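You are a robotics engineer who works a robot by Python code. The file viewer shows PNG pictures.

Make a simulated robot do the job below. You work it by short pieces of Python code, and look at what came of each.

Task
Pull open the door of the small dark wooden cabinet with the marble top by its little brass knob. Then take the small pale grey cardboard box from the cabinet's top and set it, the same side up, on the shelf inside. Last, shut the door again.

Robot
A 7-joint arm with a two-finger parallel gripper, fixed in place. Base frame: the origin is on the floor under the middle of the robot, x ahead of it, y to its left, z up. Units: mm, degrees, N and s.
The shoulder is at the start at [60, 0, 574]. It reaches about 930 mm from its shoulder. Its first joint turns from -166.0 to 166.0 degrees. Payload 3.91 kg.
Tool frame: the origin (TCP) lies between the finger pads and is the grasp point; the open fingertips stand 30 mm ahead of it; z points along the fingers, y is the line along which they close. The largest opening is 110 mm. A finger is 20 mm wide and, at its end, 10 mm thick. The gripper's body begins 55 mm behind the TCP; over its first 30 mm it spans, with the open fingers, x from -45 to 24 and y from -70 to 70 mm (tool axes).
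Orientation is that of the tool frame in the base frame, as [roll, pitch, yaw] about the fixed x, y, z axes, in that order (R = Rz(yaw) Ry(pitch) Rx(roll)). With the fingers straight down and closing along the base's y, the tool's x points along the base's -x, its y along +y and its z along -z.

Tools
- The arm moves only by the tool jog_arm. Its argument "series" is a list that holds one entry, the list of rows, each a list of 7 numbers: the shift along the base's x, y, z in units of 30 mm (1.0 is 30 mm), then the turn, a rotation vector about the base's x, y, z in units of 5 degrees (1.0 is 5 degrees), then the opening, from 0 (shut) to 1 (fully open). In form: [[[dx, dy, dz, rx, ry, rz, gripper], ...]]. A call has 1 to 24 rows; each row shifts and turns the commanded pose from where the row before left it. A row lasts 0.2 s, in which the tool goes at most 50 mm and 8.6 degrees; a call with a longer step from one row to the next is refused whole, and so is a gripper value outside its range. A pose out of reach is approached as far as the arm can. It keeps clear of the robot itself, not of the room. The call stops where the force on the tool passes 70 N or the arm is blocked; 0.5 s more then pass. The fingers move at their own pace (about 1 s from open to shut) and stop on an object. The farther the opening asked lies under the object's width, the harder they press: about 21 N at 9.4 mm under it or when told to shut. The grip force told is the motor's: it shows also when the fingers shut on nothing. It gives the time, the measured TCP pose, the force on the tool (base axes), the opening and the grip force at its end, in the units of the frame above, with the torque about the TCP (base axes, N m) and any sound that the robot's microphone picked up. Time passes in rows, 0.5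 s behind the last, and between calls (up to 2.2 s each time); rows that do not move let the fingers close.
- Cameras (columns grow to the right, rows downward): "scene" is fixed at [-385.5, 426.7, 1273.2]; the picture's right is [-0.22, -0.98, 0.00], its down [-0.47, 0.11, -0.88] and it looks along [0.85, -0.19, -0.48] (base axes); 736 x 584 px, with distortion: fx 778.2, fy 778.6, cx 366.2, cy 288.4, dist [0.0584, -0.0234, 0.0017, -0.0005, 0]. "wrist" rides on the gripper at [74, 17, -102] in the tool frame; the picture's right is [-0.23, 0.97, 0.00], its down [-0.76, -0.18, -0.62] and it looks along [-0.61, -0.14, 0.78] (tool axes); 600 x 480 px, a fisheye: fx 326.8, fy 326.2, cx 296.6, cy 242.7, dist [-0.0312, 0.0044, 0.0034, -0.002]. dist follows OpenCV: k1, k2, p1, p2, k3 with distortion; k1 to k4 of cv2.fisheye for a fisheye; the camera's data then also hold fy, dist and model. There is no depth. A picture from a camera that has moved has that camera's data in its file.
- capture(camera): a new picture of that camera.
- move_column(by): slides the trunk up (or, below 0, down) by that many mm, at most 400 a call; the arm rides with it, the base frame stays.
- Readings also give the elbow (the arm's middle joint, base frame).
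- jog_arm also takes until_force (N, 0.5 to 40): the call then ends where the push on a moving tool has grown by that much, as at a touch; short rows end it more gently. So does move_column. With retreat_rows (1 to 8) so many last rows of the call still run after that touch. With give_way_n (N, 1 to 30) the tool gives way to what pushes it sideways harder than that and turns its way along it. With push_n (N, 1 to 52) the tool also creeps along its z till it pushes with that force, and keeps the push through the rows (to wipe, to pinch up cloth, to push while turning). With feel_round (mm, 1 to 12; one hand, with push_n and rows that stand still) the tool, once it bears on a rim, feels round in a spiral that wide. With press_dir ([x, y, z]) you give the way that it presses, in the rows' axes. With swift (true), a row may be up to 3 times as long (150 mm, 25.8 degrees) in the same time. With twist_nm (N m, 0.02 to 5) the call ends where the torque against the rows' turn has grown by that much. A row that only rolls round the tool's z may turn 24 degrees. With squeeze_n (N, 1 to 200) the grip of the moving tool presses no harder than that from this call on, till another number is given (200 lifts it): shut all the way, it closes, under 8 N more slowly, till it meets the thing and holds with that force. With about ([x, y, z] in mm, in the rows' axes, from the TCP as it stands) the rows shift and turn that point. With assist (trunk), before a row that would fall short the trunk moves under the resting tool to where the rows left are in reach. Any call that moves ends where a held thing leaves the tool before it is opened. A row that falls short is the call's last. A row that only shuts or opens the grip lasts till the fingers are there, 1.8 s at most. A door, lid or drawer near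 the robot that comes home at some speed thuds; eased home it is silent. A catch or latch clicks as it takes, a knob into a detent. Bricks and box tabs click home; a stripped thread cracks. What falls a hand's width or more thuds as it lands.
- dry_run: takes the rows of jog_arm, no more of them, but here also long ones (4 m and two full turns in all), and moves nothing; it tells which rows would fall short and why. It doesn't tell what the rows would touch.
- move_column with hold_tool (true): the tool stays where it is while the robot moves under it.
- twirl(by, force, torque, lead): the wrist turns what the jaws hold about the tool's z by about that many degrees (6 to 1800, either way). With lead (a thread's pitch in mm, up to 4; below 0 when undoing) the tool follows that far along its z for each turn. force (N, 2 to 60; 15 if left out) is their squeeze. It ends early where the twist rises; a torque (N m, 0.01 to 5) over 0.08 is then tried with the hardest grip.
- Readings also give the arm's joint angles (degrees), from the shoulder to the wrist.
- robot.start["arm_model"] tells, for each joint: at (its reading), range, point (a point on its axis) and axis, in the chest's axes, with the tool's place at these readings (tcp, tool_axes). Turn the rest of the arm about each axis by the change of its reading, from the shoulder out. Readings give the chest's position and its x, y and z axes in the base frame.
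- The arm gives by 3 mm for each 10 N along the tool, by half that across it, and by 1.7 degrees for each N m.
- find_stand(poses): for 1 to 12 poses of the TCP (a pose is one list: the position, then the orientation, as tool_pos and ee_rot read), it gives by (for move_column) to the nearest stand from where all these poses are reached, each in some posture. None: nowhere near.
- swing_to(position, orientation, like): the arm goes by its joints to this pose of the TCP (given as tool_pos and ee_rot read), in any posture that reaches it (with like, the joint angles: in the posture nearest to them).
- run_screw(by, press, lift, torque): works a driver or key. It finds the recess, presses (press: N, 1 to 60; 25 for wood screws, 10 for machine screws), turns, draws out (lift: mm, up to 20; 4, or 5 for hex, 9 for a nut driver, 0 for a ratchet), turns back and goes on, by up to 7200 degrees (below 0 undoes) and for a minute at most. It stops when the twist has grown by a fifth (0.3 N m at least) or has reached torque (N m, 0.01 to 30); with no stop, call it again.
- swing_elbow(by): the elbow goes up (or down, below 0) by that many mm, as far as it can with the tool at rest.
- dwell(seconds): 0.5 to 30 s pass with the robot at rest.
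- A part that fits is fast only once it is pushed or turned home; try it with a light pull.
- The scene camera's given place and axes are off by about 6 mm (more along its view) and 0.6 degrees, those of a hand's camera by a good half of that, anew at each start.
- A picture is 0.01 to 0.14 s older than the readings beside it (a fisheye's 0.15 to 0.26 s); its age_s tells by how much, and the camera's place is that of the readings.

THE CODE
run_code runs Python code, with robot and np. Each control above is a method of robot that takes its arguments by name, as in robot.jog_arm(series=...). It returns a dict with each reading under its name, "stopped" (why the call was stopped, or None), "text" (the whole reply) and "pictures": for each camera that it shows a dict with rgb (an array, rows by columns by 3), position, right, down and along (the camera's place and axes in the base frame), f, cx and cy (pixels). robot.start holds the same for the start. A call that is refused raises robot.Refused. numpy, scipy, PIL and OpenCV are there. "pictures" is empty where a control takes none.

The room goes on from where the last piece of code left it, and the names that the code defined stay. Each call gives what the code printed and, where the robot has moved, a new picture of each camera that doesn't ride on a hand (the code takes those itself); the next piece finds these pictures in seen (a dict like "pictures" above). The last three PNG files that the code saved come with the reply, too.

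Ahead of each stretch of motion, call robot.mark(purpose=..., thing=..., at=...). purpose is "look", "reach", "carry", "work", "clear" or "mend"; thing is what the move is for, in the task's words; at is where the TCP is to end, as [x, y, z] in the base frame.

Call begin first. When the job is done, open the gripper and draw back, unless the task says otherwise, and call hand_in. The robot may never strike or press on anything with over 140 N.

Request:
begin()

```text
The code runs in /workdir/runs/start0.
clock: 0.0
tool_pos: [413.9, -18.9, 916.3]
ee_rot: [-179.9, 0.0, -179.9]
ft_force: [0.3, 0.6, 0.5]
moment: [0.0, 0.0, 0.01]
width: 110.2
grasp_force: 0.0
joint angles: [-2.3, 2.3, -6.1, 63.9, 0.3, 113.9, -3.6]
elbow: [110.1, -2.8, 948.2]
trunk travel left (down, up): [-129.0, 61.0]
chest position: [0.4, 0.8, 571.8]
chest axes: [[1.0, 0.0004, -0.0011], [-0.0004, 1.0, -0.001], [0.0011, 0.001, 1.0]]
at 0 s; pictures: scene
```

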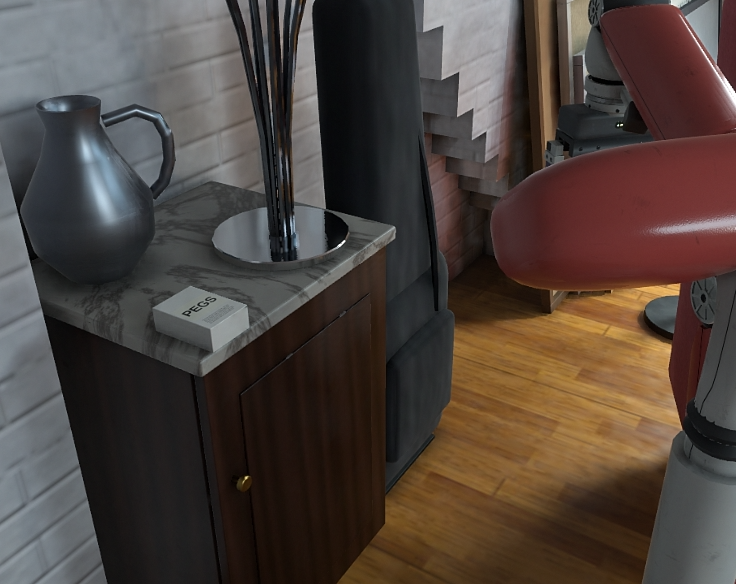

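```python
import json
from PIL import Image
s=robot.start
for k,v in s.items():
    if k!='pictures': print(k,v)
for k,p in s['pictures'].items():
    print(k,{a:b for a,b in p.items() if a!='rgb'})
r=robot.capture(camera='wrist')
print(r['text'])
w0=r['pictures']['wrist']
print({a:b for a,b in w0.items() if a!='rgb'})
Image.fromarray(w0['rgb']).resize((1200,960),Image.LANCZOS).save('w0.png')
s0=s['pictures']['scene']
Image.fromarray(s0['rgb']).resize((1472,1168),Image.LANCZOS).save('s0.png')
```

```text
stopped None
text clock: 0.0
tool_pos: [413.9, -18.9, 916.3]
ee_rot: [-179.9, 0.0, -179.9]
ft_force: [0.3, 0.6, 0.5]
moment: [0.0, 0.0, 0.01]
width: 110.2
grasp_force: 0.0
joint angles: [-2.3, 2.3, -6.1, 63.9, 0.3, 113.9, -3.6]
elbow: [110.1, -2.8, 948.2]
trunk travel left (down, up): [-129.0, 61.0]
chest position: [0.4, 0.8, 571.8]
chest axes: [[1.0, 0.0004, -0.0011], [-0.0004, 1.0, -0.001], [0.0011, 0.001, 1.0]]
clock 0.0
tool_pos [413.9, -18.9, 916.3]
ee_rot [-179.9, 0.0, -179.9]
ft_force [0.3, 0.6, 0.5]
moment [0.0, 0.0, 0.01]
width 110.2
grasp_force 0.0
joint angles [-2.3, 2.3, -6.1, 63.9, 0.3, 113.9, -3.6]
elbow [110.1, -2.8, 948.2]
trunk travel left (down, up) [-129.0, 61.0]
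chest position [0.4, 0.8, 571.8]
chest axes [[1.0, 0.0004, -0.0011], [-0.0004, 1.0, -0.001], [0.0011, 0.001, 1.0]]
arm_model {'at': [-2.35, 2.3, -6.07, 63.86, 0.26, 113.85, -3.64], 'range': [[-164.0, 164.0], [-84.0, 118.0], [-147.0, 147.0], [2.0, 147.0], [-164.0, 164.0], [-115.0, 115.0], [-172.0, 172.0]], 'point': [[59.5, -0.4, -167.2], [59.3, -0.6, 0.3], [63.7, -0.5, 112.5], [111.8, -2.8, 372.9], [197.3, -8.1, 452.5], [411.7, -21.8, 547.8], [411.8, -21.7, 477.8]], 'axis': [[0.0011, 0.001, -1.0], [-0.041, 0.9992, 0.001], [0.0389, 0.0006, 0.9992], [0.0649, 0.9979, -0.0032], [0.9123, -0.058, 0.4054], [0.0631, 0.998, 0.001], [0.0011, 0.0009, -1.0]], 'slides': [False, False, False, False, False, False, False], 'tcp': [412.0, -21.6, 342.8], 'tool_axes': [[-1.0, -0.0005, -0.0011], [-0.0005, 1.0, 0.0009], [0.0011, 0.0009, -1.0]]}
scene {'position': array([-385.5,  426.7, 1273.2]), 'right': array([-0.2199, -0.9755,  0.    ]), 'down': array([-0.4719,  0.1064, -0.8752]), 'along': array([ 0.8538, -0.1925, -0.4837]), 'f': 778.2, 'cx': 366.2, 'cy': 288.4, 'fy': 778.6, 'dist': array([ 0.0584, -0.0234,  0.0017, -0.0005,  0.    ]), 'model': 'radial', 'age_s': 0.088}
wrist {'position': array([ 3.4120e+02, -8.0000e-01,  1.0175e+03]), 'right': array([ 0.226 ,  0.9741, -0.0016]), 'down': array([ 0.7627, -0.1759,  0.6224]), 'along': array([ 0.606 , -0.1418, -0.7827]), 'f': 326.8, 'cx': 296.6, 'cy': 242.7, 'fy': 326.2, 'dist': array([-0.0312,  0.0044,  0.0034, -0.002 ]), 'model': 'fisheye', 'age_s': 0.209}
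taken
{'position': array([ 3.4120e+02, -8.0000e-01,  1.0175e+03]), 'right': array([ 0.226 ,  0.9741, -0.0016]), 'down': array([ 0.7627, -0.1759,  0.6224]), 'along': array([ 0.606 , -0.1418, -0.7827]), 'f': 326.8, 'cx': 296.6, 'cy': 242.7, 'fy': 326.2, 'dist': array([-0.0312,  0.0044,  0.0034, -0.002 ]), 'model': 'fisheye', 'age_s': 0.209}
at 0 s; pictures: w0.png, s0.png
```

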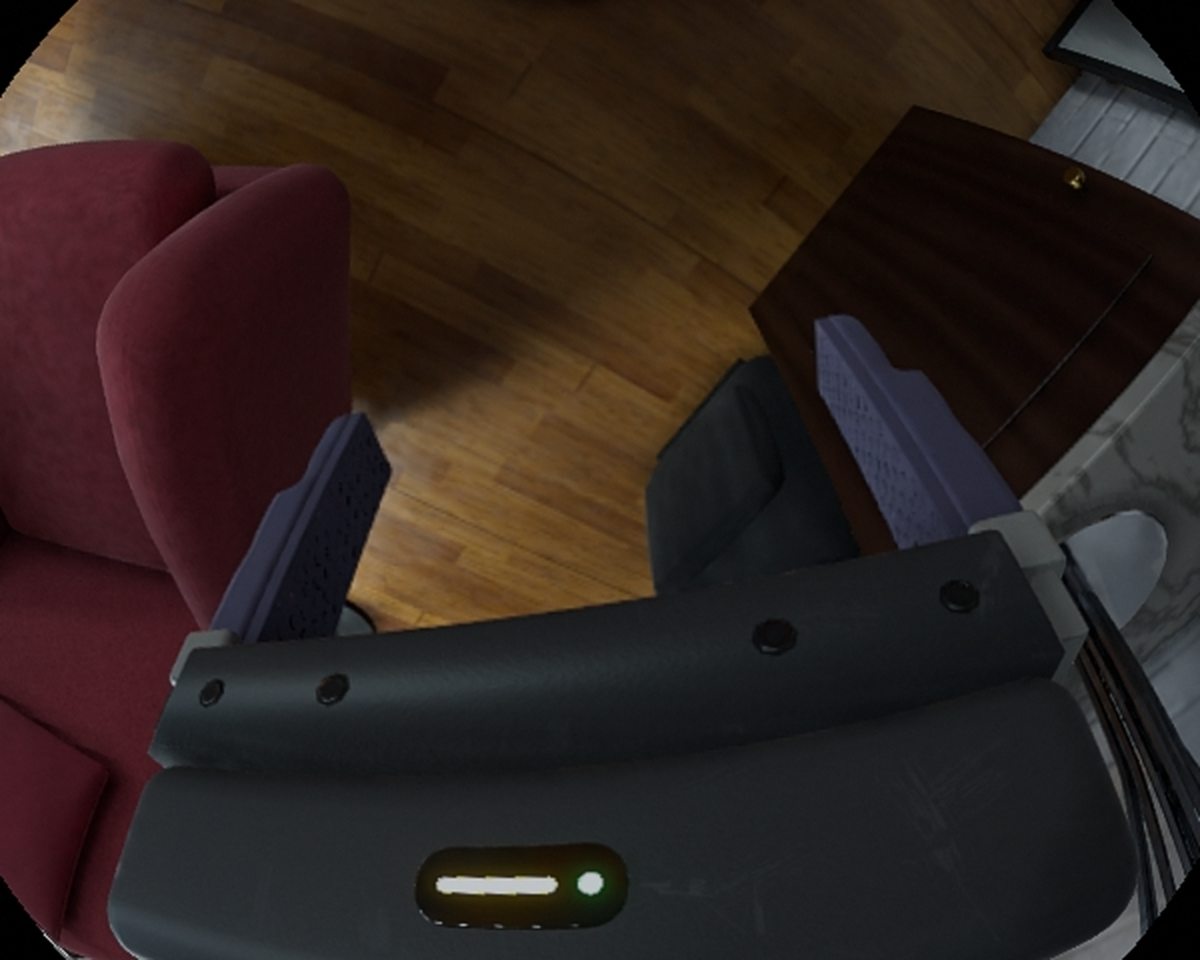

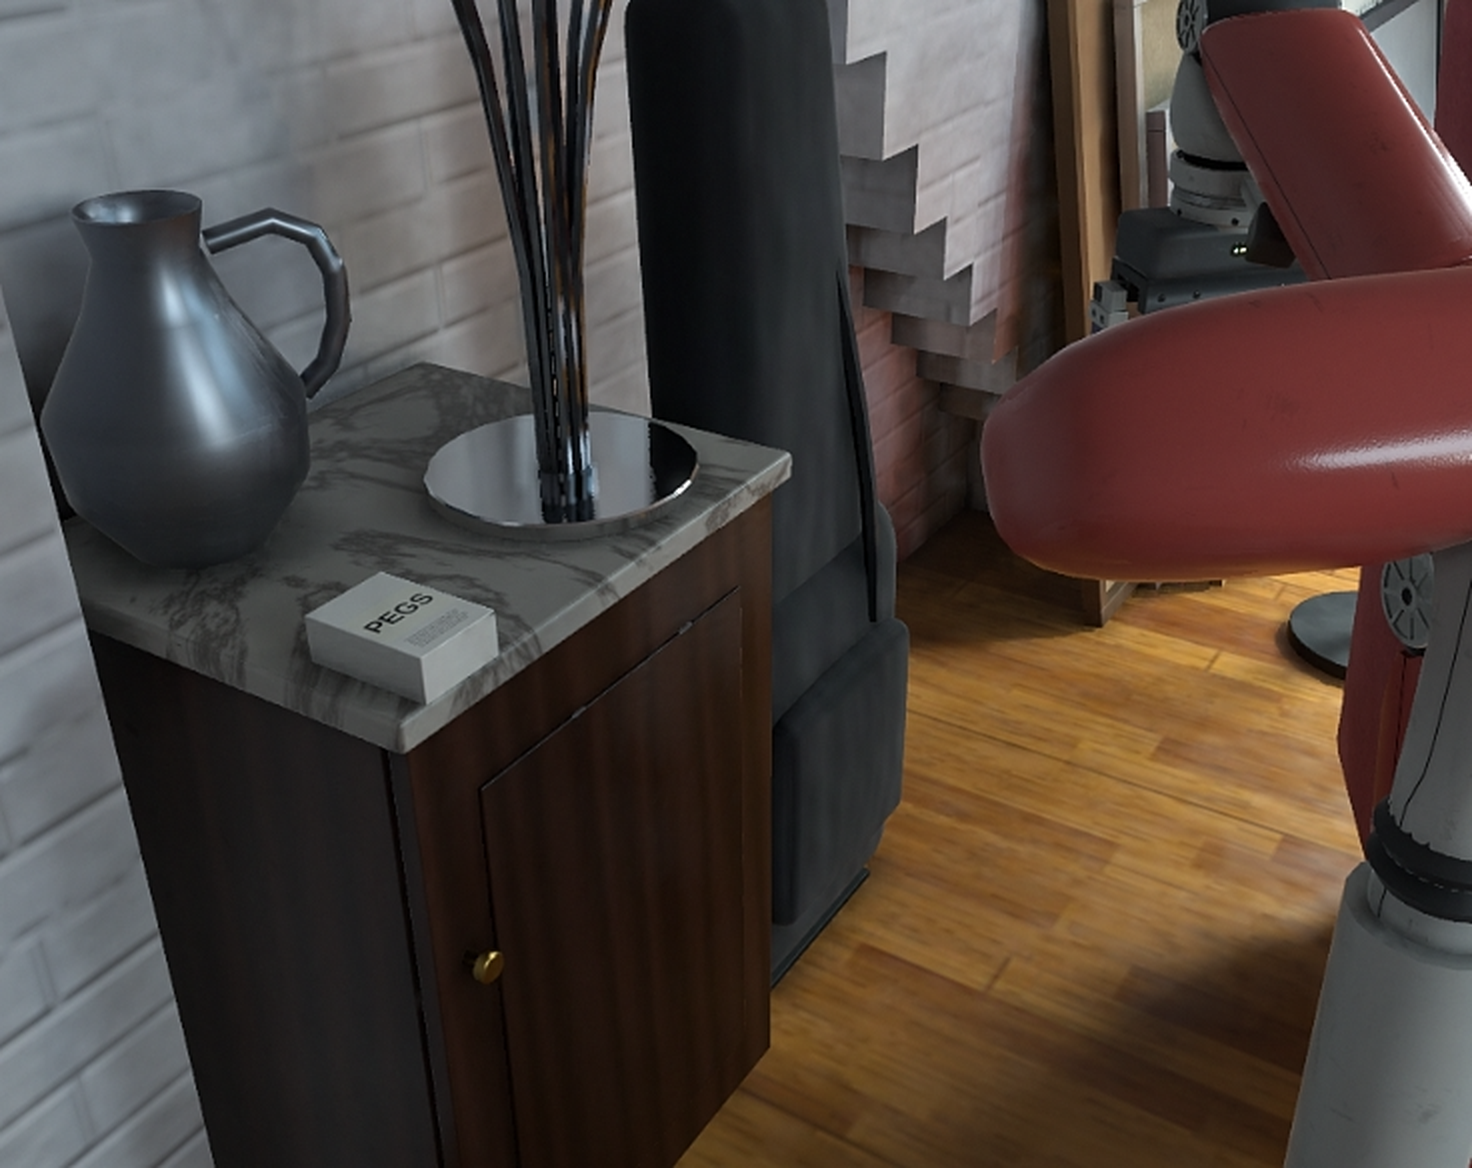

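```python
import cv2
from scipy.spatial.transform import Rotation as Rot
np.set_printoptions(precision=2,suppress=True,linewidth=150)
def KD(p):
    return np.array([[p['f'],0,p['cx']],[0,p['fy'],p['cy']],[0,0,1.]]),np.array(p['dist'],float)
def RM(p): return np.array([p['right'],p['down'],p['along']]).T
def ray(p,u,v):
    K,D=KD(p); pt=np.array([[[u,v]]],float)
    n=(cv2.fisheye.undistortPoints(pt,K,D) if p['model']=='fisheye' else cv2.undistortPoints(pt,K,D))[0,0]
    d=RM(p)@np.array([n[0],n[1],1]); return np.array(p['position'],float),d/np.linalg.norm(d)
def proj(p,X):
    K,D=KD(p); X=np.atleast_2d(np.array(X,float)); c=(X-np.array(p['position']))@RM(p)
    c=c.reshape(-1,1,3)
    if p['model']=='fisheye': o=cv2.fisheye.projectPoints(c,np.zeros(3),np.zeros(3),K,D)[0]
    else: o=cv2.projectPoints(c,np.zeros(3),np.zeros(3),K,D)[0]
    return o.reshape(-1,2)
def tri(*rays):
    A=np.zeros((3,3));b=np.zeros(3)
    for o,d in rays:
        M=np.eye(3)-np.outer(d,d);A+=M;b+=M@o
    X=np.linalg.solve(A,b)
    return X,[round(float(np.linalg.norm(np.cross(X-o,d))),1) for o,d in rays]
def atz(p,u,v,z):
    o,d=ray(p,u,v); return o+d*(z-o[2])/d[2]
def atplane(p,u,v,P,n):
    o,d=ray(p,u,v); return o+d*((np.array(P)-o)@n)/(d@n)
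from PIL import ImageDraw
def crop(p,u0,v0,u1,v1,k,name,gamma=1.0,pts=None,grid=10):
    a=p['rgb'][v0:v1,u0:u1].astype(float)/255
    a=(a**gamma*255).astype(np.uint8)
    im=Image.fromarray(a).resize(((u1-u0)*k,(v1-v0)*k),Image.BICUBIC)
    d=ImageDraw.Draw(im)
    for u in range(-(-u0//grid)*grid,u1,grid):
        x=(u-u0+.5)*k; d.line([x,0,x,6],fill='yellow'); d.text((x+2,6),str(u),fill='yellow')
    for v in range(-(-v0//grid)*grid,v1,grid):
        y=(v-v0+.5)*k; d.line([0,y,6,y],fill='yellow'); d.text((8,y-4),str(v),fill='yellow')
    if pts is not None:
        for u,v in pts:
            x=(u-u0+.5)*k;y=(v-v0+.5)*k; d.ellipse([x-3,y-3,x+3,y+3],outline='lime')
    im.save(name)
crop(s0,130,200,420,584,4,'a.png',0.55,grid=20)
crop(w0,360,30,600,300,5,'b.png',0.5,grid=20)
crop(s0,140,270,270,390,9,'c.png',0.8)
print('knob',tri(ray(s0,243.8,483.2),ray(w0,537,89.7)))
print('door top-left',tri(ray(s0,240.5,393),ray(w0,575.5,128)))
print('bottom right',tri(ray(s0,384.5,523.5),ray(w0,374.5,154)))
print(atz(s0,384.5,523.5,0),atz(w0,374.5,154,0),atz(w0,457,52,0))
```

```text
knob (array([478.19, 417.28, 499.13]), [10.3, 10.3])
door top-left (array([506.84, 406.78, 631.27]), [6.5, 6.5])
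bottom right (array([769.87, 139.03,  67.99]), [14.0, 14.0])
[820.92 113.74   0.  ] [812.1  160.58   0.  ] [483.52 491.41   0.  ]
at 0 s; pictures: a.png, b.png, c.png
```

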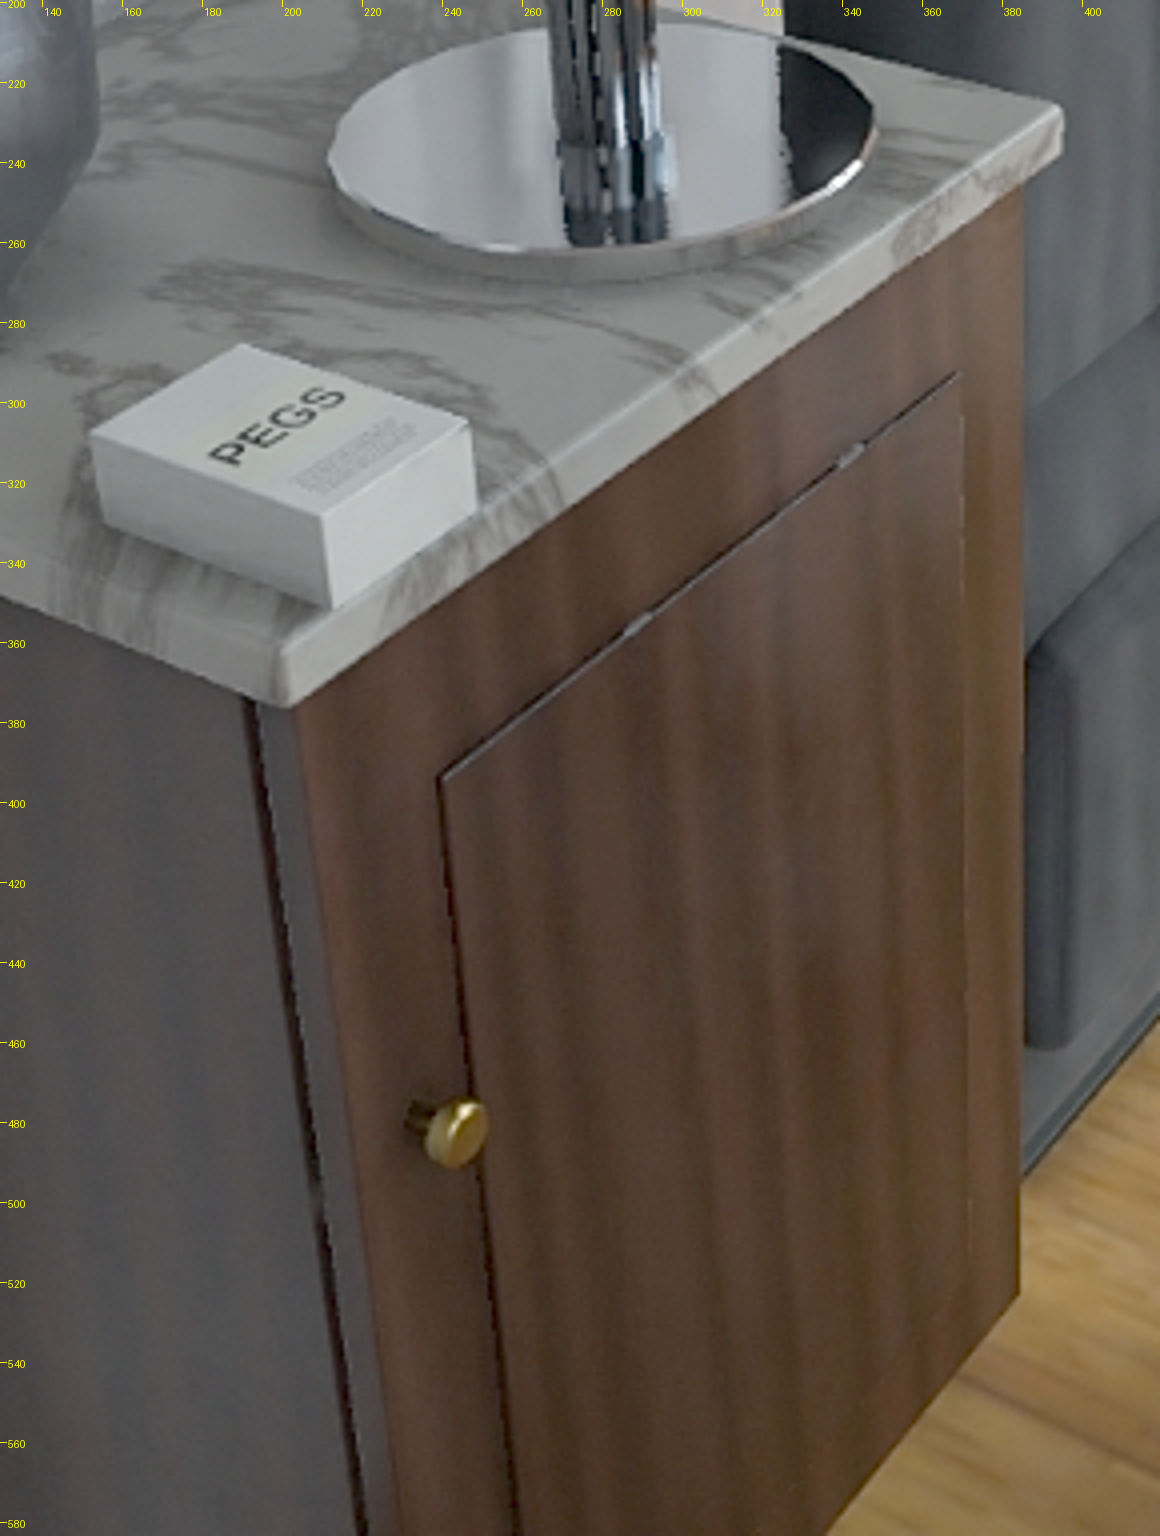

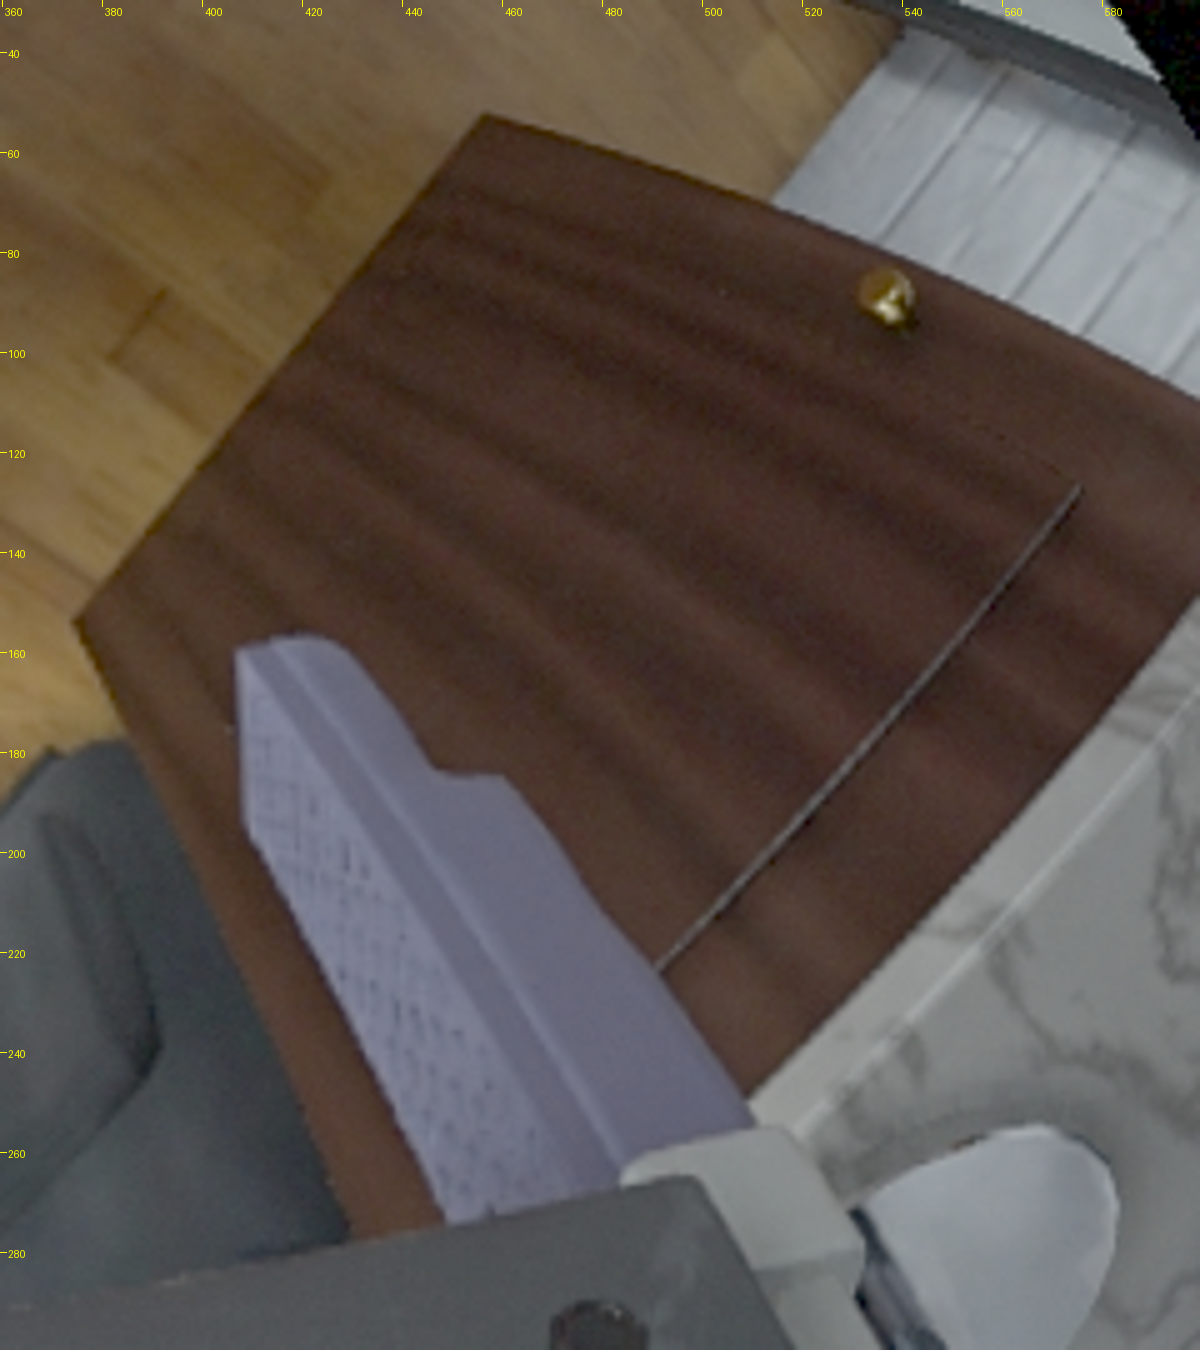

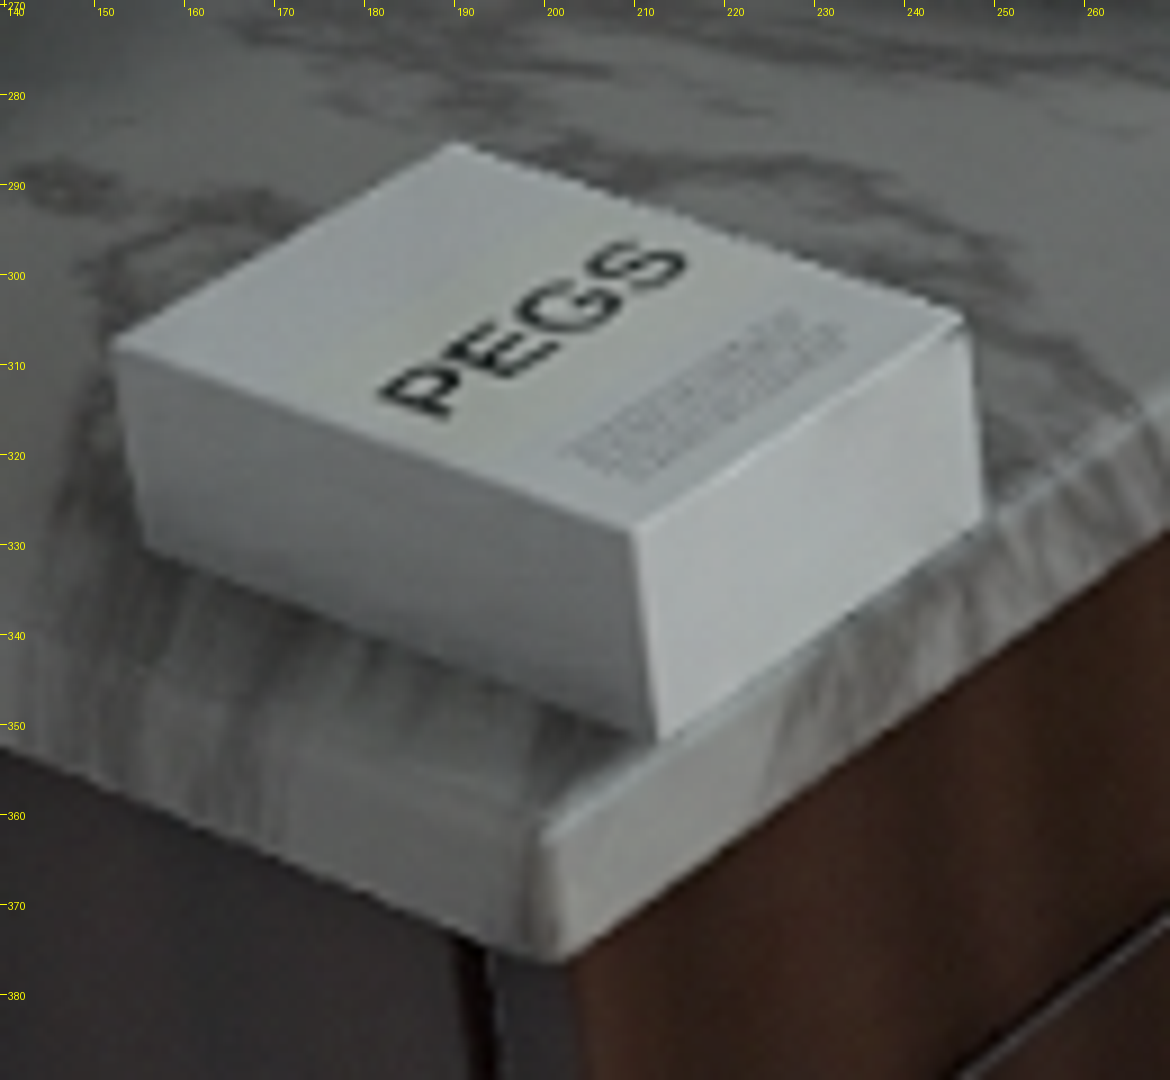

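```python
for z in (690,710,730,750):
    A=atz(s0,200,362,z);B=atz(s0,395,226,z);C=atz(s0,211,181,z);Dd=atz(s0,40,297,z)
    e1=atz(w0,597,170,z);e2=atz(w0,522,254,z)
    t=(B-A)/np.linalg.norm(B-A); n=np.array([t[1],-t[0],0])
    print(z,A,B,C,'W',np.linalg.norm(B-A),'D',np.linalg.norm(C-B),'ang',np.degrees(np.arctan2(t[1],t[0])),np.degrees(np.arctan2(*(C-B)[1::-1])),'wrist edge off',(e1-A)@n,(e2-A)@n, np.degrees(np.arctan2(*(e2-e1)[1::-1])))
    b=[atz(s0,*q,z) for q in [(155.5,330),(212.5,352),(248.7,327.5)]]
    print('  box',b,np.linalg.norm(b[0]-b[1]),np.linalg.norm(b[2]-b[1]))
    for h in (30,35,40):
        print('   ',h,[atz(s0,*q,z+h) for q in [(152,307.5),(210,328.5),(247,304.7),(190,285.2)]])
a=atz(w0,575.5,127,630);b=atz(w0,491,223.5,630);print(a,b,np.degrees(np.arctan2(*(b-a)[1::-1])))
a=atz(s0,240,394,630);b=atz(s0,369.5,292.5,630);print(a,b,np.degrees(np.arctan2(*(b-a)[1::-1])))
```

```text
690 [496.62 452.53 690.  ] [860.39  92.3  690.  ] [1159.7   405.48  690.  ] W 511.9515348106217 D 433.2045603134797 ang -44.71965860887685 46.29751124866328 wrist edge off -24.209725810787738 -26.502019551447223 -44.04667734584291
  box [array([591.41, 510.29, 690.  ]), array([516.99, 435.33, 690.  ]), array([568.9 , 382.31, 690.  ])] 105.63411790343746 74.20318375994263
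    30 [array([603.31, 511.4 , 720.  ]), array([528.79, 435.27, 720.  ]), array([581.67, 381.39, 720.  ]), array([657.89, 458.06, 720.  ])]
    35 [array([594.37, 510.64, 725.  ]), array([520.53, 435.19, 725.  ]), array([572.93, 381.8 , 725.  ]), array([648.46, 457.78, 725.  ])]
    40 [array([585.43, 509.87, 730.  ]), array([512.26, 435.11, 730.  ]), array([564.19, 382.21, 730.  ]), array([639.03, 457.5 , 730.  ])]
710 [466.37 451.64 710.  ] [817.67 103.77 710.  ] [1106.71  406.21  710.  ] W 494.3948978143727 D 418.3484368459393 ang -44.71965860887685 46.29751124866328 wrist edge off -18.296723313092823 -20.449029649742503 -44.04667734584293
  box [array([557.91, 507.43, 710.  ]), array([486.04, 435.03, 710.  ]), array([536.17, 383.83, 710.  ])] 102.01154870235935 71.65849295884723
    30 [array([567.56, 508.34, 740.  ]), array([495.74, 434.96, 740.  ]), array([546.7 , 383.03, 740.  ]), array([620.17, 456.93, 740.  ])]
    35 [array([558.62, 507.57, 745.  ]), array([487.47, 434.88, 745.  ]), array([537.96, 383.44, 745.  ]), array([610.74, 456.64, 745.  ])]
    40 [array([549.68, 506.81, 750.  ]), array([479.21, 434.8 , 750.  ]), array([529.22, 383.85, 750.  ]), array([601.31, 456.36, 750.  ])]
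730 [436.12 450.76 730.  ] [774.94 115.24 730.  ] [1053.72  406.94  730.  ] W 476.83826081812356 D 403.49231337839893 ang -44.71965860887686 46.29751124866327 wrist edge off -12.383720815397714 -14.396039748037712 -44.04667734584293
  box [array([524.41, 504.56, 730.  ]), array([455.09, 434.74, 730.  ]), array([503.44, 385.35, 730.  ])] 98.38897950128128 69.11380215775186
    30 [array([531.81, 505.28, 760.  ]), array([462.68, 434.65, 760.  ]), array([511.74, 384.67, 760.  ]), array([582.45, 455.79, 760.  ])]
    35 [array([522.87, 504.51, 765.  ]), array([454.42, 434.57, 765.  ]), array([503.  , 385.08, 765.  ]), array([573.02, 455.51, 765.  ])]
    40 [array([513.93, 503.75, 770.  ]), array([446.15, 434.49, 770.  ]), array([494.25, 385.49, 770.  ]), array([563.59, 455.23, 770.  ])]
750 [405.87 449.87 750.  ] [732.21 126.7  750.  ] [1000.73  407.66  750.  ] W 459.2816238218746 D 388.6361899108585 ang -44.71965860887686 46.29751124866326 wrist edge off -6.470718317702798 -8.343049846333138 -44.046677345842895
  box [array([490.91, 501.69, 750.  ]), array([424.14, 434.44, 750.  ]), array([470.71, 386.88, 750.  ])] 94.76641030020325 66.56911135665645
    30 [array([496.06, 502.21, 780.  ]), array([429.63, 434.34, 780.  ]), array([476.77, 386.31, 780.  ]), array([544.73, 454.66, 780.  ])]
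    35 [array([487.12, 501.45, 785.  ]), array([421.36, 434.26, 785.  ]), array([468.03, 386.72, 785.  ]), array([535.3 , 454.38, 785.  ])]
    40 [array([478.19, 500.68, 790.  ]), array([413.1 , 434.18, 790.  ]), array([459.29, 387.13, 790.  ]), array([525.87, 454.09, 790.  ])]
[511.13 415.71 630.  ] [673.96 252.19 630.  ] -45.12003807149299
[496.64 404.85 630.  ] [734.62 168.43 630.  ] -44.8110825803454
at 0 s; pictures: none, as the robot has not moved
```

```python
def Rtool(yaw,tilt):
    ps,th=np.radians([yaw,tilt])
    z=np.array([np.cos(th)*np.cos(ps),np.cos(th)*np.sin(ps),-np.sin(th)]);y=np.array([-np.sin(ps),np.cos(ps),0])
    return np.array([np.cross(y,z),y,z]).T
def Rof(r): return Rot.from_euler('xyz',r['ee_rot'],degrees=True).as_matrix()
def eul(R): return Rot.from_matrix(R).as_euler('xyz',degrees=True)
def row(p0,R0,p1,R1,g):
    return [float(x) for x in list((np.array(p1)-np.array(p0))/30)+list(np.degrees(Rot.from_matrix(R1@R0.T).as_rotvec())/5)+[g]]
def rows_of(p0,R0,poses):
    out=[]
    for p,R,g in poses:
        out.append(row(p0,R0,p,R,g));p0,R0=p,R
    return out
def Rz(a): return Rot.from_euler('z',a,degrees=True).as_matrix()
am=s['arm_model']
def fk(q,chest=np.array([0.4,0.8,571.8])):
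    R=np.eye(3);T=np.zeros(3);pts=[]
    for i in range(7):
        p=np.array(am['point'][i]);a=np.array(am['axis'][i]);a=a/np.linalg.norm(a)
        pts.append(R@p+T+chest)
        Ri=Rot.from_rotvec(a*np.radians(q[i]-am['at'][i])).as_matrix()
        T=T+R@(p-Ri@p);R=R@Ri
    return R@np.array(am['tcp'])+T+chest,R@np.array(am['tool_axes']).T,pts
knob=np.array([482,422,500.]);t=np.array([.7071,-.7071,0]);m=np.array([.7071,.7071,0]);Z=np.array([0,0,1.])
H=knob+t*440+m*30
p0=np.array(s['tool_pos']);R0=Rof(s)
for tilt in (35,45,55):
    Rk=Rtool(45,tilt);g=knob-Rk[:,2]*18
    poses=[(g-Rk[:,2]*100,Rk,.5),(g,Rk,.5)]
    for a in range(10,101,10):
        poses.append((H+Rz(a)@(g-H),Rz(a)@Rk,.5))
    print(tilt,robot.dry_run(series=[rows_of(p0,R0,poses)])['text'])
for q in [(175,100),(175,210),(50,165),(100,75)]:
    print(q,[atz(w0,*q,z) for z in (0,300,600)])
```

```text
35 would fall short: row 11, 12 (row 11: joint 5, 6 at its end (1 is at the shoulder); short by 21.0 mm and 3.0 degrees; no clear posture reaches the last pose from here; with assist the robot looks for a place from which the rows are in reach)
45 would fall short: row 12 (row 12: joint 5, 6 at its end (1 is at the shoulder); short by 55.0 mm and 7.0 degrees; no clear posture reaches the last pose from here; it does with the tool turned by [0.0, -26.0, -15.0] degrees about the base axes; with assist the robot looks for a place from which the rows are in reach)
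55 would fall short: row 12 (row 12: joint 6 at its end (1 is at the shoulder); short by 6.0 mm and 1.0 degrees; the last pose is in reach with the trunk moved by 50.0 mm; with assist the robot looks for a place from which the rows are in reach)
(175, 100) [array([ 461.69, -436.18,    0.  ]), array([ 426.16, -307.81,  300.  ]), array([ 390.64, -179.44,  600.  ])]
(175, 210) [array([ 864.47, -608.62,   -0.  ]), array([ 710.19, -429.41,  300.  ]), array([ 555.91, -250.2 ,  600.  ])]
(50, 165) [array([  489.71, -1099.36,     0.  ]), array([ 445.93, -775.46,  300.  ]), array([ 402.14, -451.56,  600.  ])]
(100, 75) [array([ 265.92, -672.63,    0.  ]), array([ 288.12, -474.55,  300.  ]), array([ 310.31, -276.47,  600.  ])]
at 0 s; pictures: scene
```

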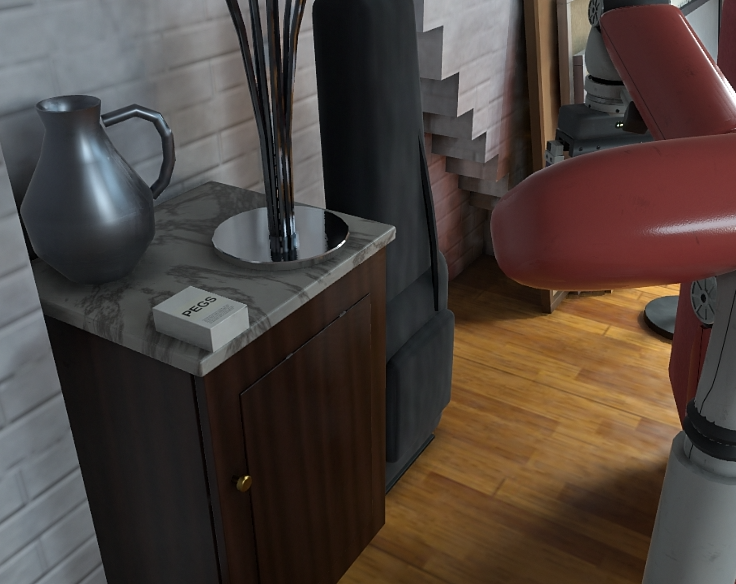

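```python
from scipy.spatial.transform import Slerp
from math import comb
cur={'p':p0.copy(),'R':R0.copy(),'g':1.0}
def bez(P,u):
    n=len(P)-1; return sum(comb(n,i)*u**i*(1-u)**(n-i)*np.array(P[i],float) for i in range(n+1))
def ease(u): return 0.35*u+0.65*(3*u*u-2*u**3)
def curve(ctrl,R1,g1,n,c=None):
    c=c or cur
    sl=Slerp([0,1],Rot.from_matrix([c['R'],R1]));P=[c['p']]+list(ctrl)
    return [(bez(P,ease(i/n)),sl(min(1,ease(i/n))).as_matrix(),g1) for i in range(1,n+1)]
def show(r):
    print(r['text'])
def go(poses,**kw):
    rows=rows_of(cur['p'],cur['R'],poses)
    r=robot.jog_arm(series=[rows],**kw)
    if r['stopped'] or 'give_way_n' in kw: cur.update(p=np.array(r['tool_pos']),R=Rof(r),g=poses[-1][2])
    else: cur.update(p=np.array(poses[-1][0]),R=poses[-1][1],g=poses[-1][2])
    show(r);return r
def dry(poses):
    rows=rows_of(cur['p'],cur['R'],poses);a=np.array(rows)
    print('max step',np.linalg.norm(a[:,:3],axis=1).max()*30,np.linalg.norm(a[:,3:6],axis=1).max()*5,robot.dry_run(series=[rows])['text'])
def wpic(name,gamma=0.65):
    p=robot.capture(camera='wrist')['pictures']['wrist'];crop(p,0,0,600,480,2,name,gamma,grid=50);return p
Rk=Rtool(45,45);g=knob-Rk[:,2]*18
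tgt=g-Rk[:,2]*230
ps=curve([(370,130,830),tgt],Rk,1.0,14)
dry(ps)
robot.mark(purpose='reach',thing='little brass knob',at=[float(x) for x in g])
r=go(ps)
w1=wpic('w1.png');r1=r
```

```text
max step 38.31653696896334 5.910029007637084 every row is in reach
clock: 4.0
tool_pos: [356.7, 298.1, 676.1]
ee_rot: [179.6, 44.9, -135.4]
ft_force: [-0.5, -0.8, 0.1]
moment: [-0.04, 0.01, -0.03]
width: 110.2
grasp_force: 0.0
joint angles: [-26.7, -14.0, 15.2, 130.9, 17.2, 18.2, -16.0]
elbow: [7.6, -14.0, 944.6]
joints allow a turn about the tool's z of: [160.0, -240.0]
trunk travel left (down, up): [-129.0, 61.0]
chest position: [0.6, 1.4, 572.9]
chest axes: [[1.0, 0.0, -0.0001], [0.0, 1.0, -0.0018], [0.0001, 0.0018, 1.0]]
at 4 s; pictures: scene, w1.png
```

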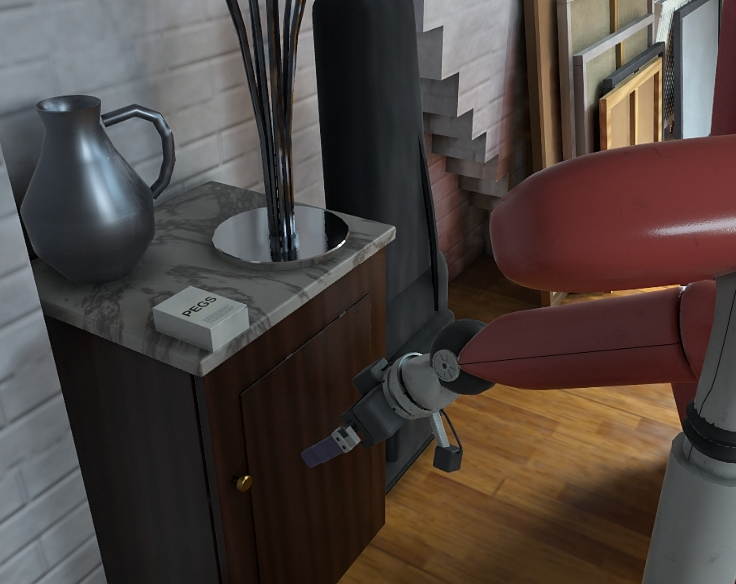

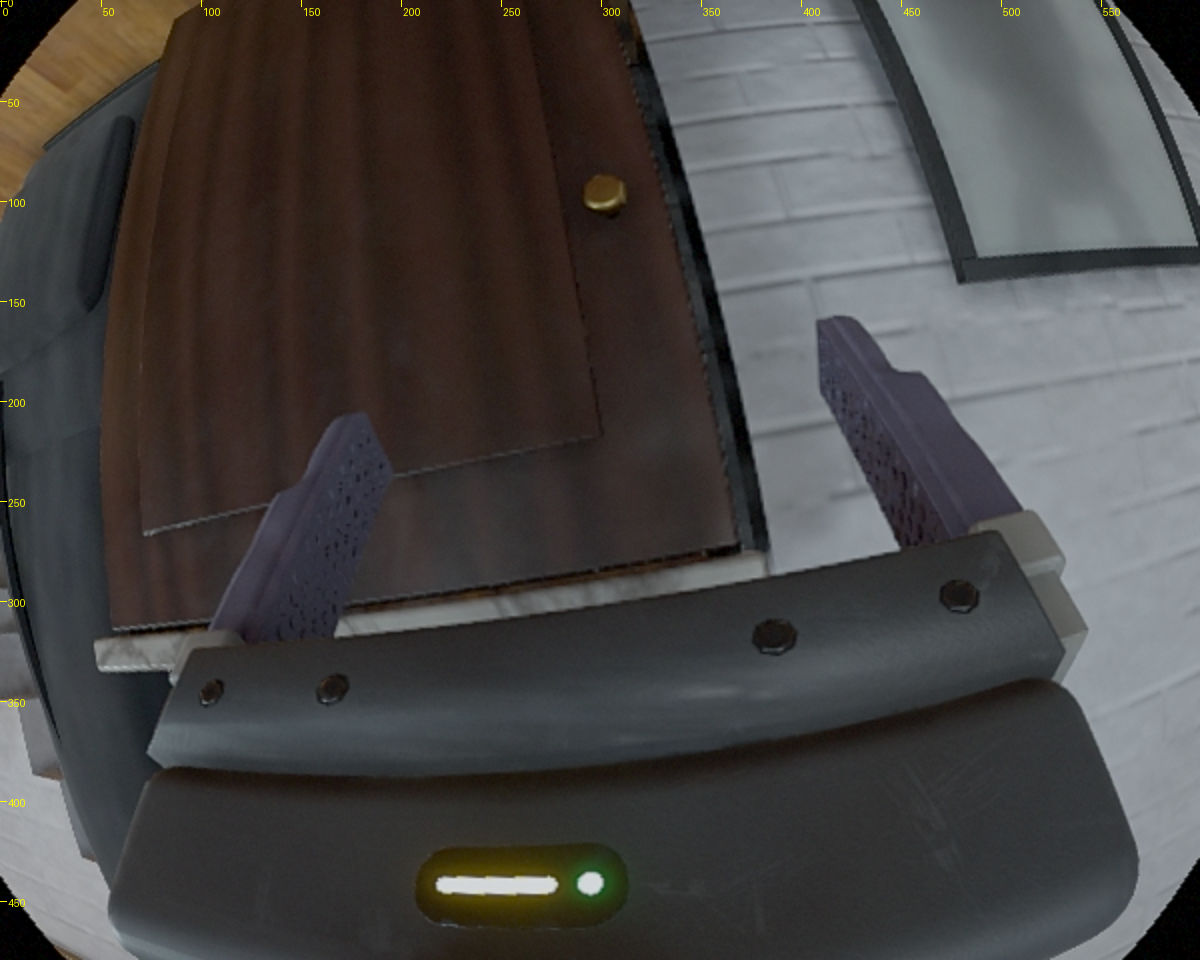

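```python
s1=seen['scene']
crop(w1,270,70,400,300,6,'a.png',0.55)
crop(w1,35,240,135,345,10,'b.png',0.55)
crop(s1,220,330,480,510,5,'c.png',0.6)
print('knob',tri(ray(s0,243.8,482.5),ray(w0,536.8,88.8),ray(w1,302,96.5)),tri(ray(w0,536.8,88.8),ray(w1,302,96.5)),tri(ray(s0,243.8,482.5),ray(w1,302,96.5)))
print('panel TL',tri(ray(s0,240,394),ray(w0,575.5,127),ray(w1,299,217)),tri(ray(w0,575.5,127),ray(w1,299,217)))
```

```text
knob (array([473.22, 418.03, 505.92]), [11.3, 8.7, 6.5]) (array([484.29, 432.37, 497.43]), [2.7, 2.7]) (array([455.56, 411.72, 516.47]), [5.3, 5.3])
panel TL (array([502.66, 409.51, 631.96]), [7.0, 7.0, 5.2]) (array([511.44, 420.52, 628.51]), [2.4, 2.4])
at 4 s; pictures: a.png, b.png, c.png
```

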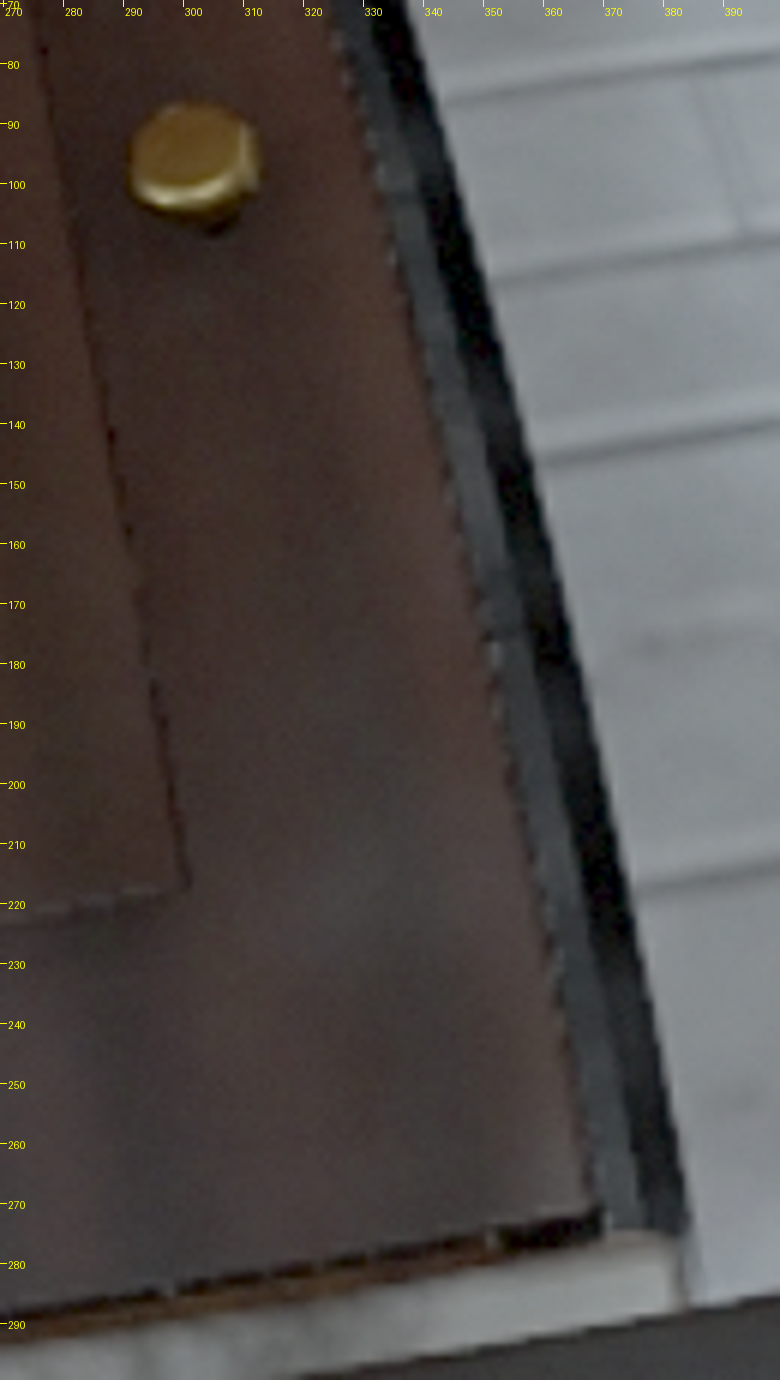

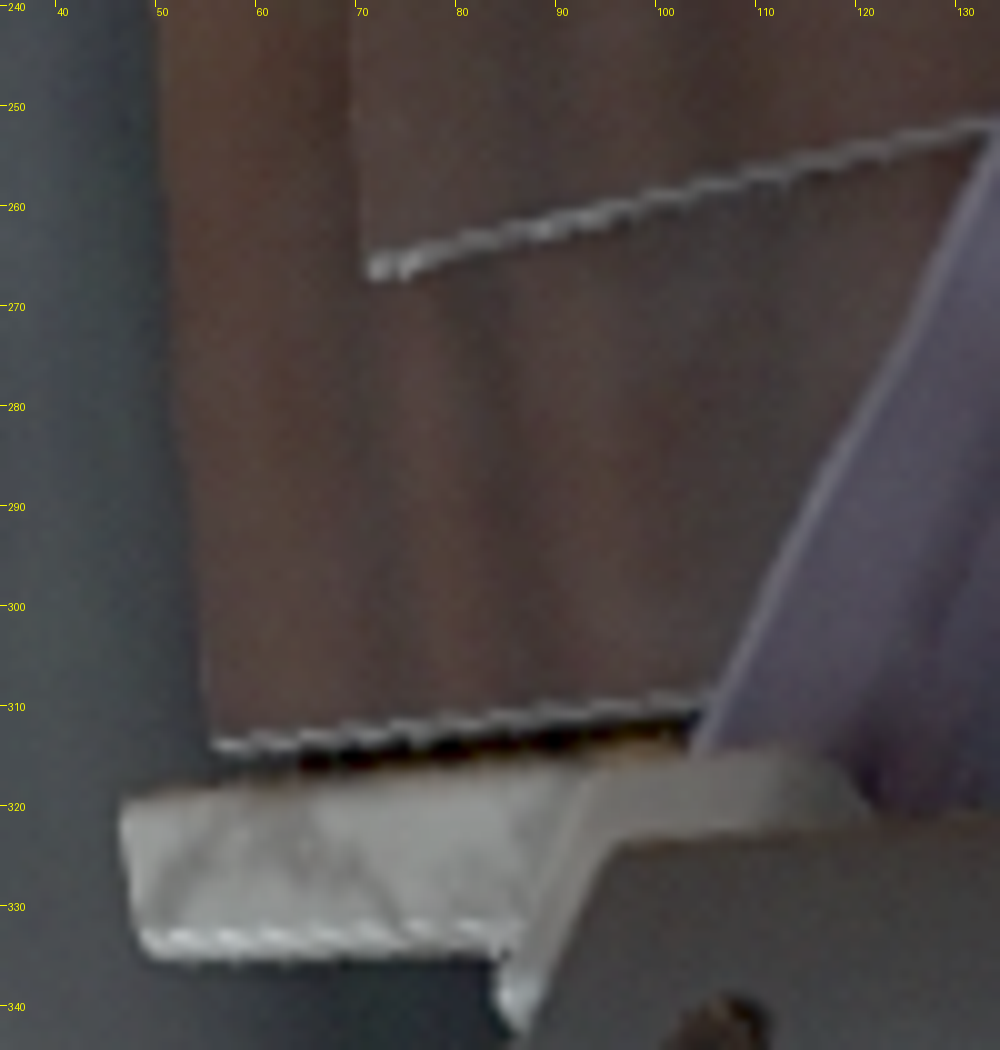

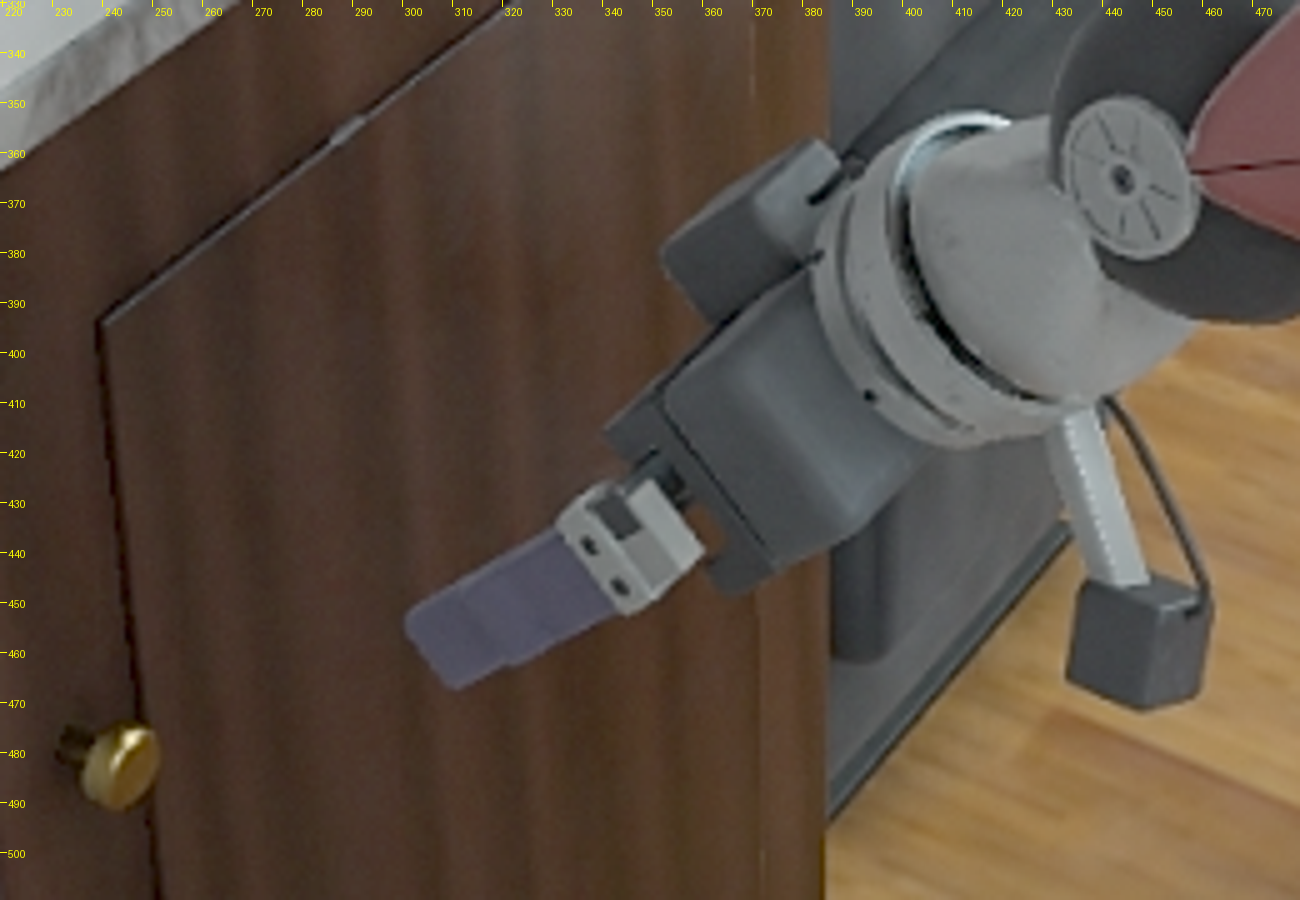

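```python
from scipy.optimize import least_squares
def corr(p,e):
    q=dict(p);R=RM(p);U,_,V=np.linalg.svd(R);R=U@V
    q['position']=np.array(p['position'])+R@e[:3]
    R=R@Rot.from_rotvec(np.radians(e[3:])).as_matrix();q['right'],q['down'],q['along']=R.T;return q
def tp(r,x): return np.array(r['tool_pos'])+Rof(r)@np.array(x,float)
obs={'knob':[(s0,243.7,482.6),(w0,536.8,88.5),(w1,301.7,95.8)],
'pTL':[(s0,239.7,394),(w0,575.5,126.7),(w1,300.5,217.5)],
'pTR':[(s0,369.5,292.5),(w1,71.3,266.7)],
'mLb':[(s0,201.5,376.7),(w1,382,275.5)],
'mRb':[(s0,395.3,238),(w1,46.3,320)],
'mRt':[(s0,395.3,226),(w1,48.5,335.5)],
'dBR':[(s0,384.5,523.5),(w0,374.3,153.7),(w1,87.5,9.5)],
}
known=[(s1,tp(r1,(0,62,30)),(305.3,460.5),2.0),(w1,tp(r1,(0,55,30)),(408,178),3.),(w1,tp(r1,(0,-55,30)),(189.5,221.5),3.)]
for p,X,uv,_ in known: print(proj(p,X),uv)
def bundle(extra=None):
    names=list(obs)
    x0=np.concatenate([np.zeros(12)]+[tri(*[ray(*o) for o in obs[n]])[0] for n in names])
    def f(x):
        C=lambda p:corr(p,x[6:12] if p['model']=='fisheye' else x[:6])
        res=list(x[:6]/np.array([4,4,7,.4,.4,.4]))+list(x[6:12]/np.array([2.2,2.2,3,.25,.25,.25]))
        P={n:x[12+3*i:15+3*i] for i,n in enumerate(names)}
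        for n in names:
            for p,u,v in obs[n]: res+=list((proj(C(p),P[n])[0]-(u,v))/0.8)
        for p,X,uv,sg in known: res+=list((proj(C(p),X)[0]-uv)/sg)
        res+=[(P['pTL'][2]-P['pTR'][2])/1,(P['mLb'][2]-P['mRb'][2])/1]
        if extra: res+=extra(P)
        return np.array(res)
    o=least_squares(f,x0);x=o.x;sd=np.sqrt(np.diag(np.linalg.inv(o.jac.T@o.jac)))
    print('cost',2*o.cost,'scene',x[:6],'wrist',x[6:12])
    P={n:x[12+3*i:15+3*i] for i,n in enumerate(names)}
    for i,n in enumerate(names): print(n,P[n],sd[12+3*i:15+3*i])
    return x[:12],P
E,P=bundle()
C=lambda p:corr(p,E[6:12] if p['model']=='fisheye' else E[:6])
for a,b in (('pTL','pTR'),('mLb','mRb')):
    d=P[b]-P[a];print(np.linalg.norm(d),np.degrees(np.arctan2(d[1],d[0])))
```

```text
[[290.78 455.47]] (305.3, 460.5)
[[410.27 172.53]] (408, 178)
[[188.08 216.93]] (189.5, 221.5)
cost 13.348915256206865 scene [-3.35 -1.17  5.    0.07 -0.83  0.21] wrist [-0.   -1.08 -4.51  0.09  0.03 -0.09]
knob [478.93 430.88 497.63] [2.04 2.1  1.89]
pTL [508.1  422.81 628.64] [1.83 1.82 1.34]
pTR [747.68 188.67 628.34] [5.13 2.2  1.58]
mLb [455.51 468.32 701.2 ] [1.82 1.98 1.32]
mRb [798.8  131.4  700.99] [6.1  2.56 1.54]
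mRt [796.35 131.86 724.74] [6.17 2.56 1.92]
dBR [781.73 154.02  54.88] [6.87 2.78 8.28]
334.9916576542125 -44.342913619780866
480.999776478417 -44.46326931416639
at 4 s; pictures: none, as the robot has not moved
```

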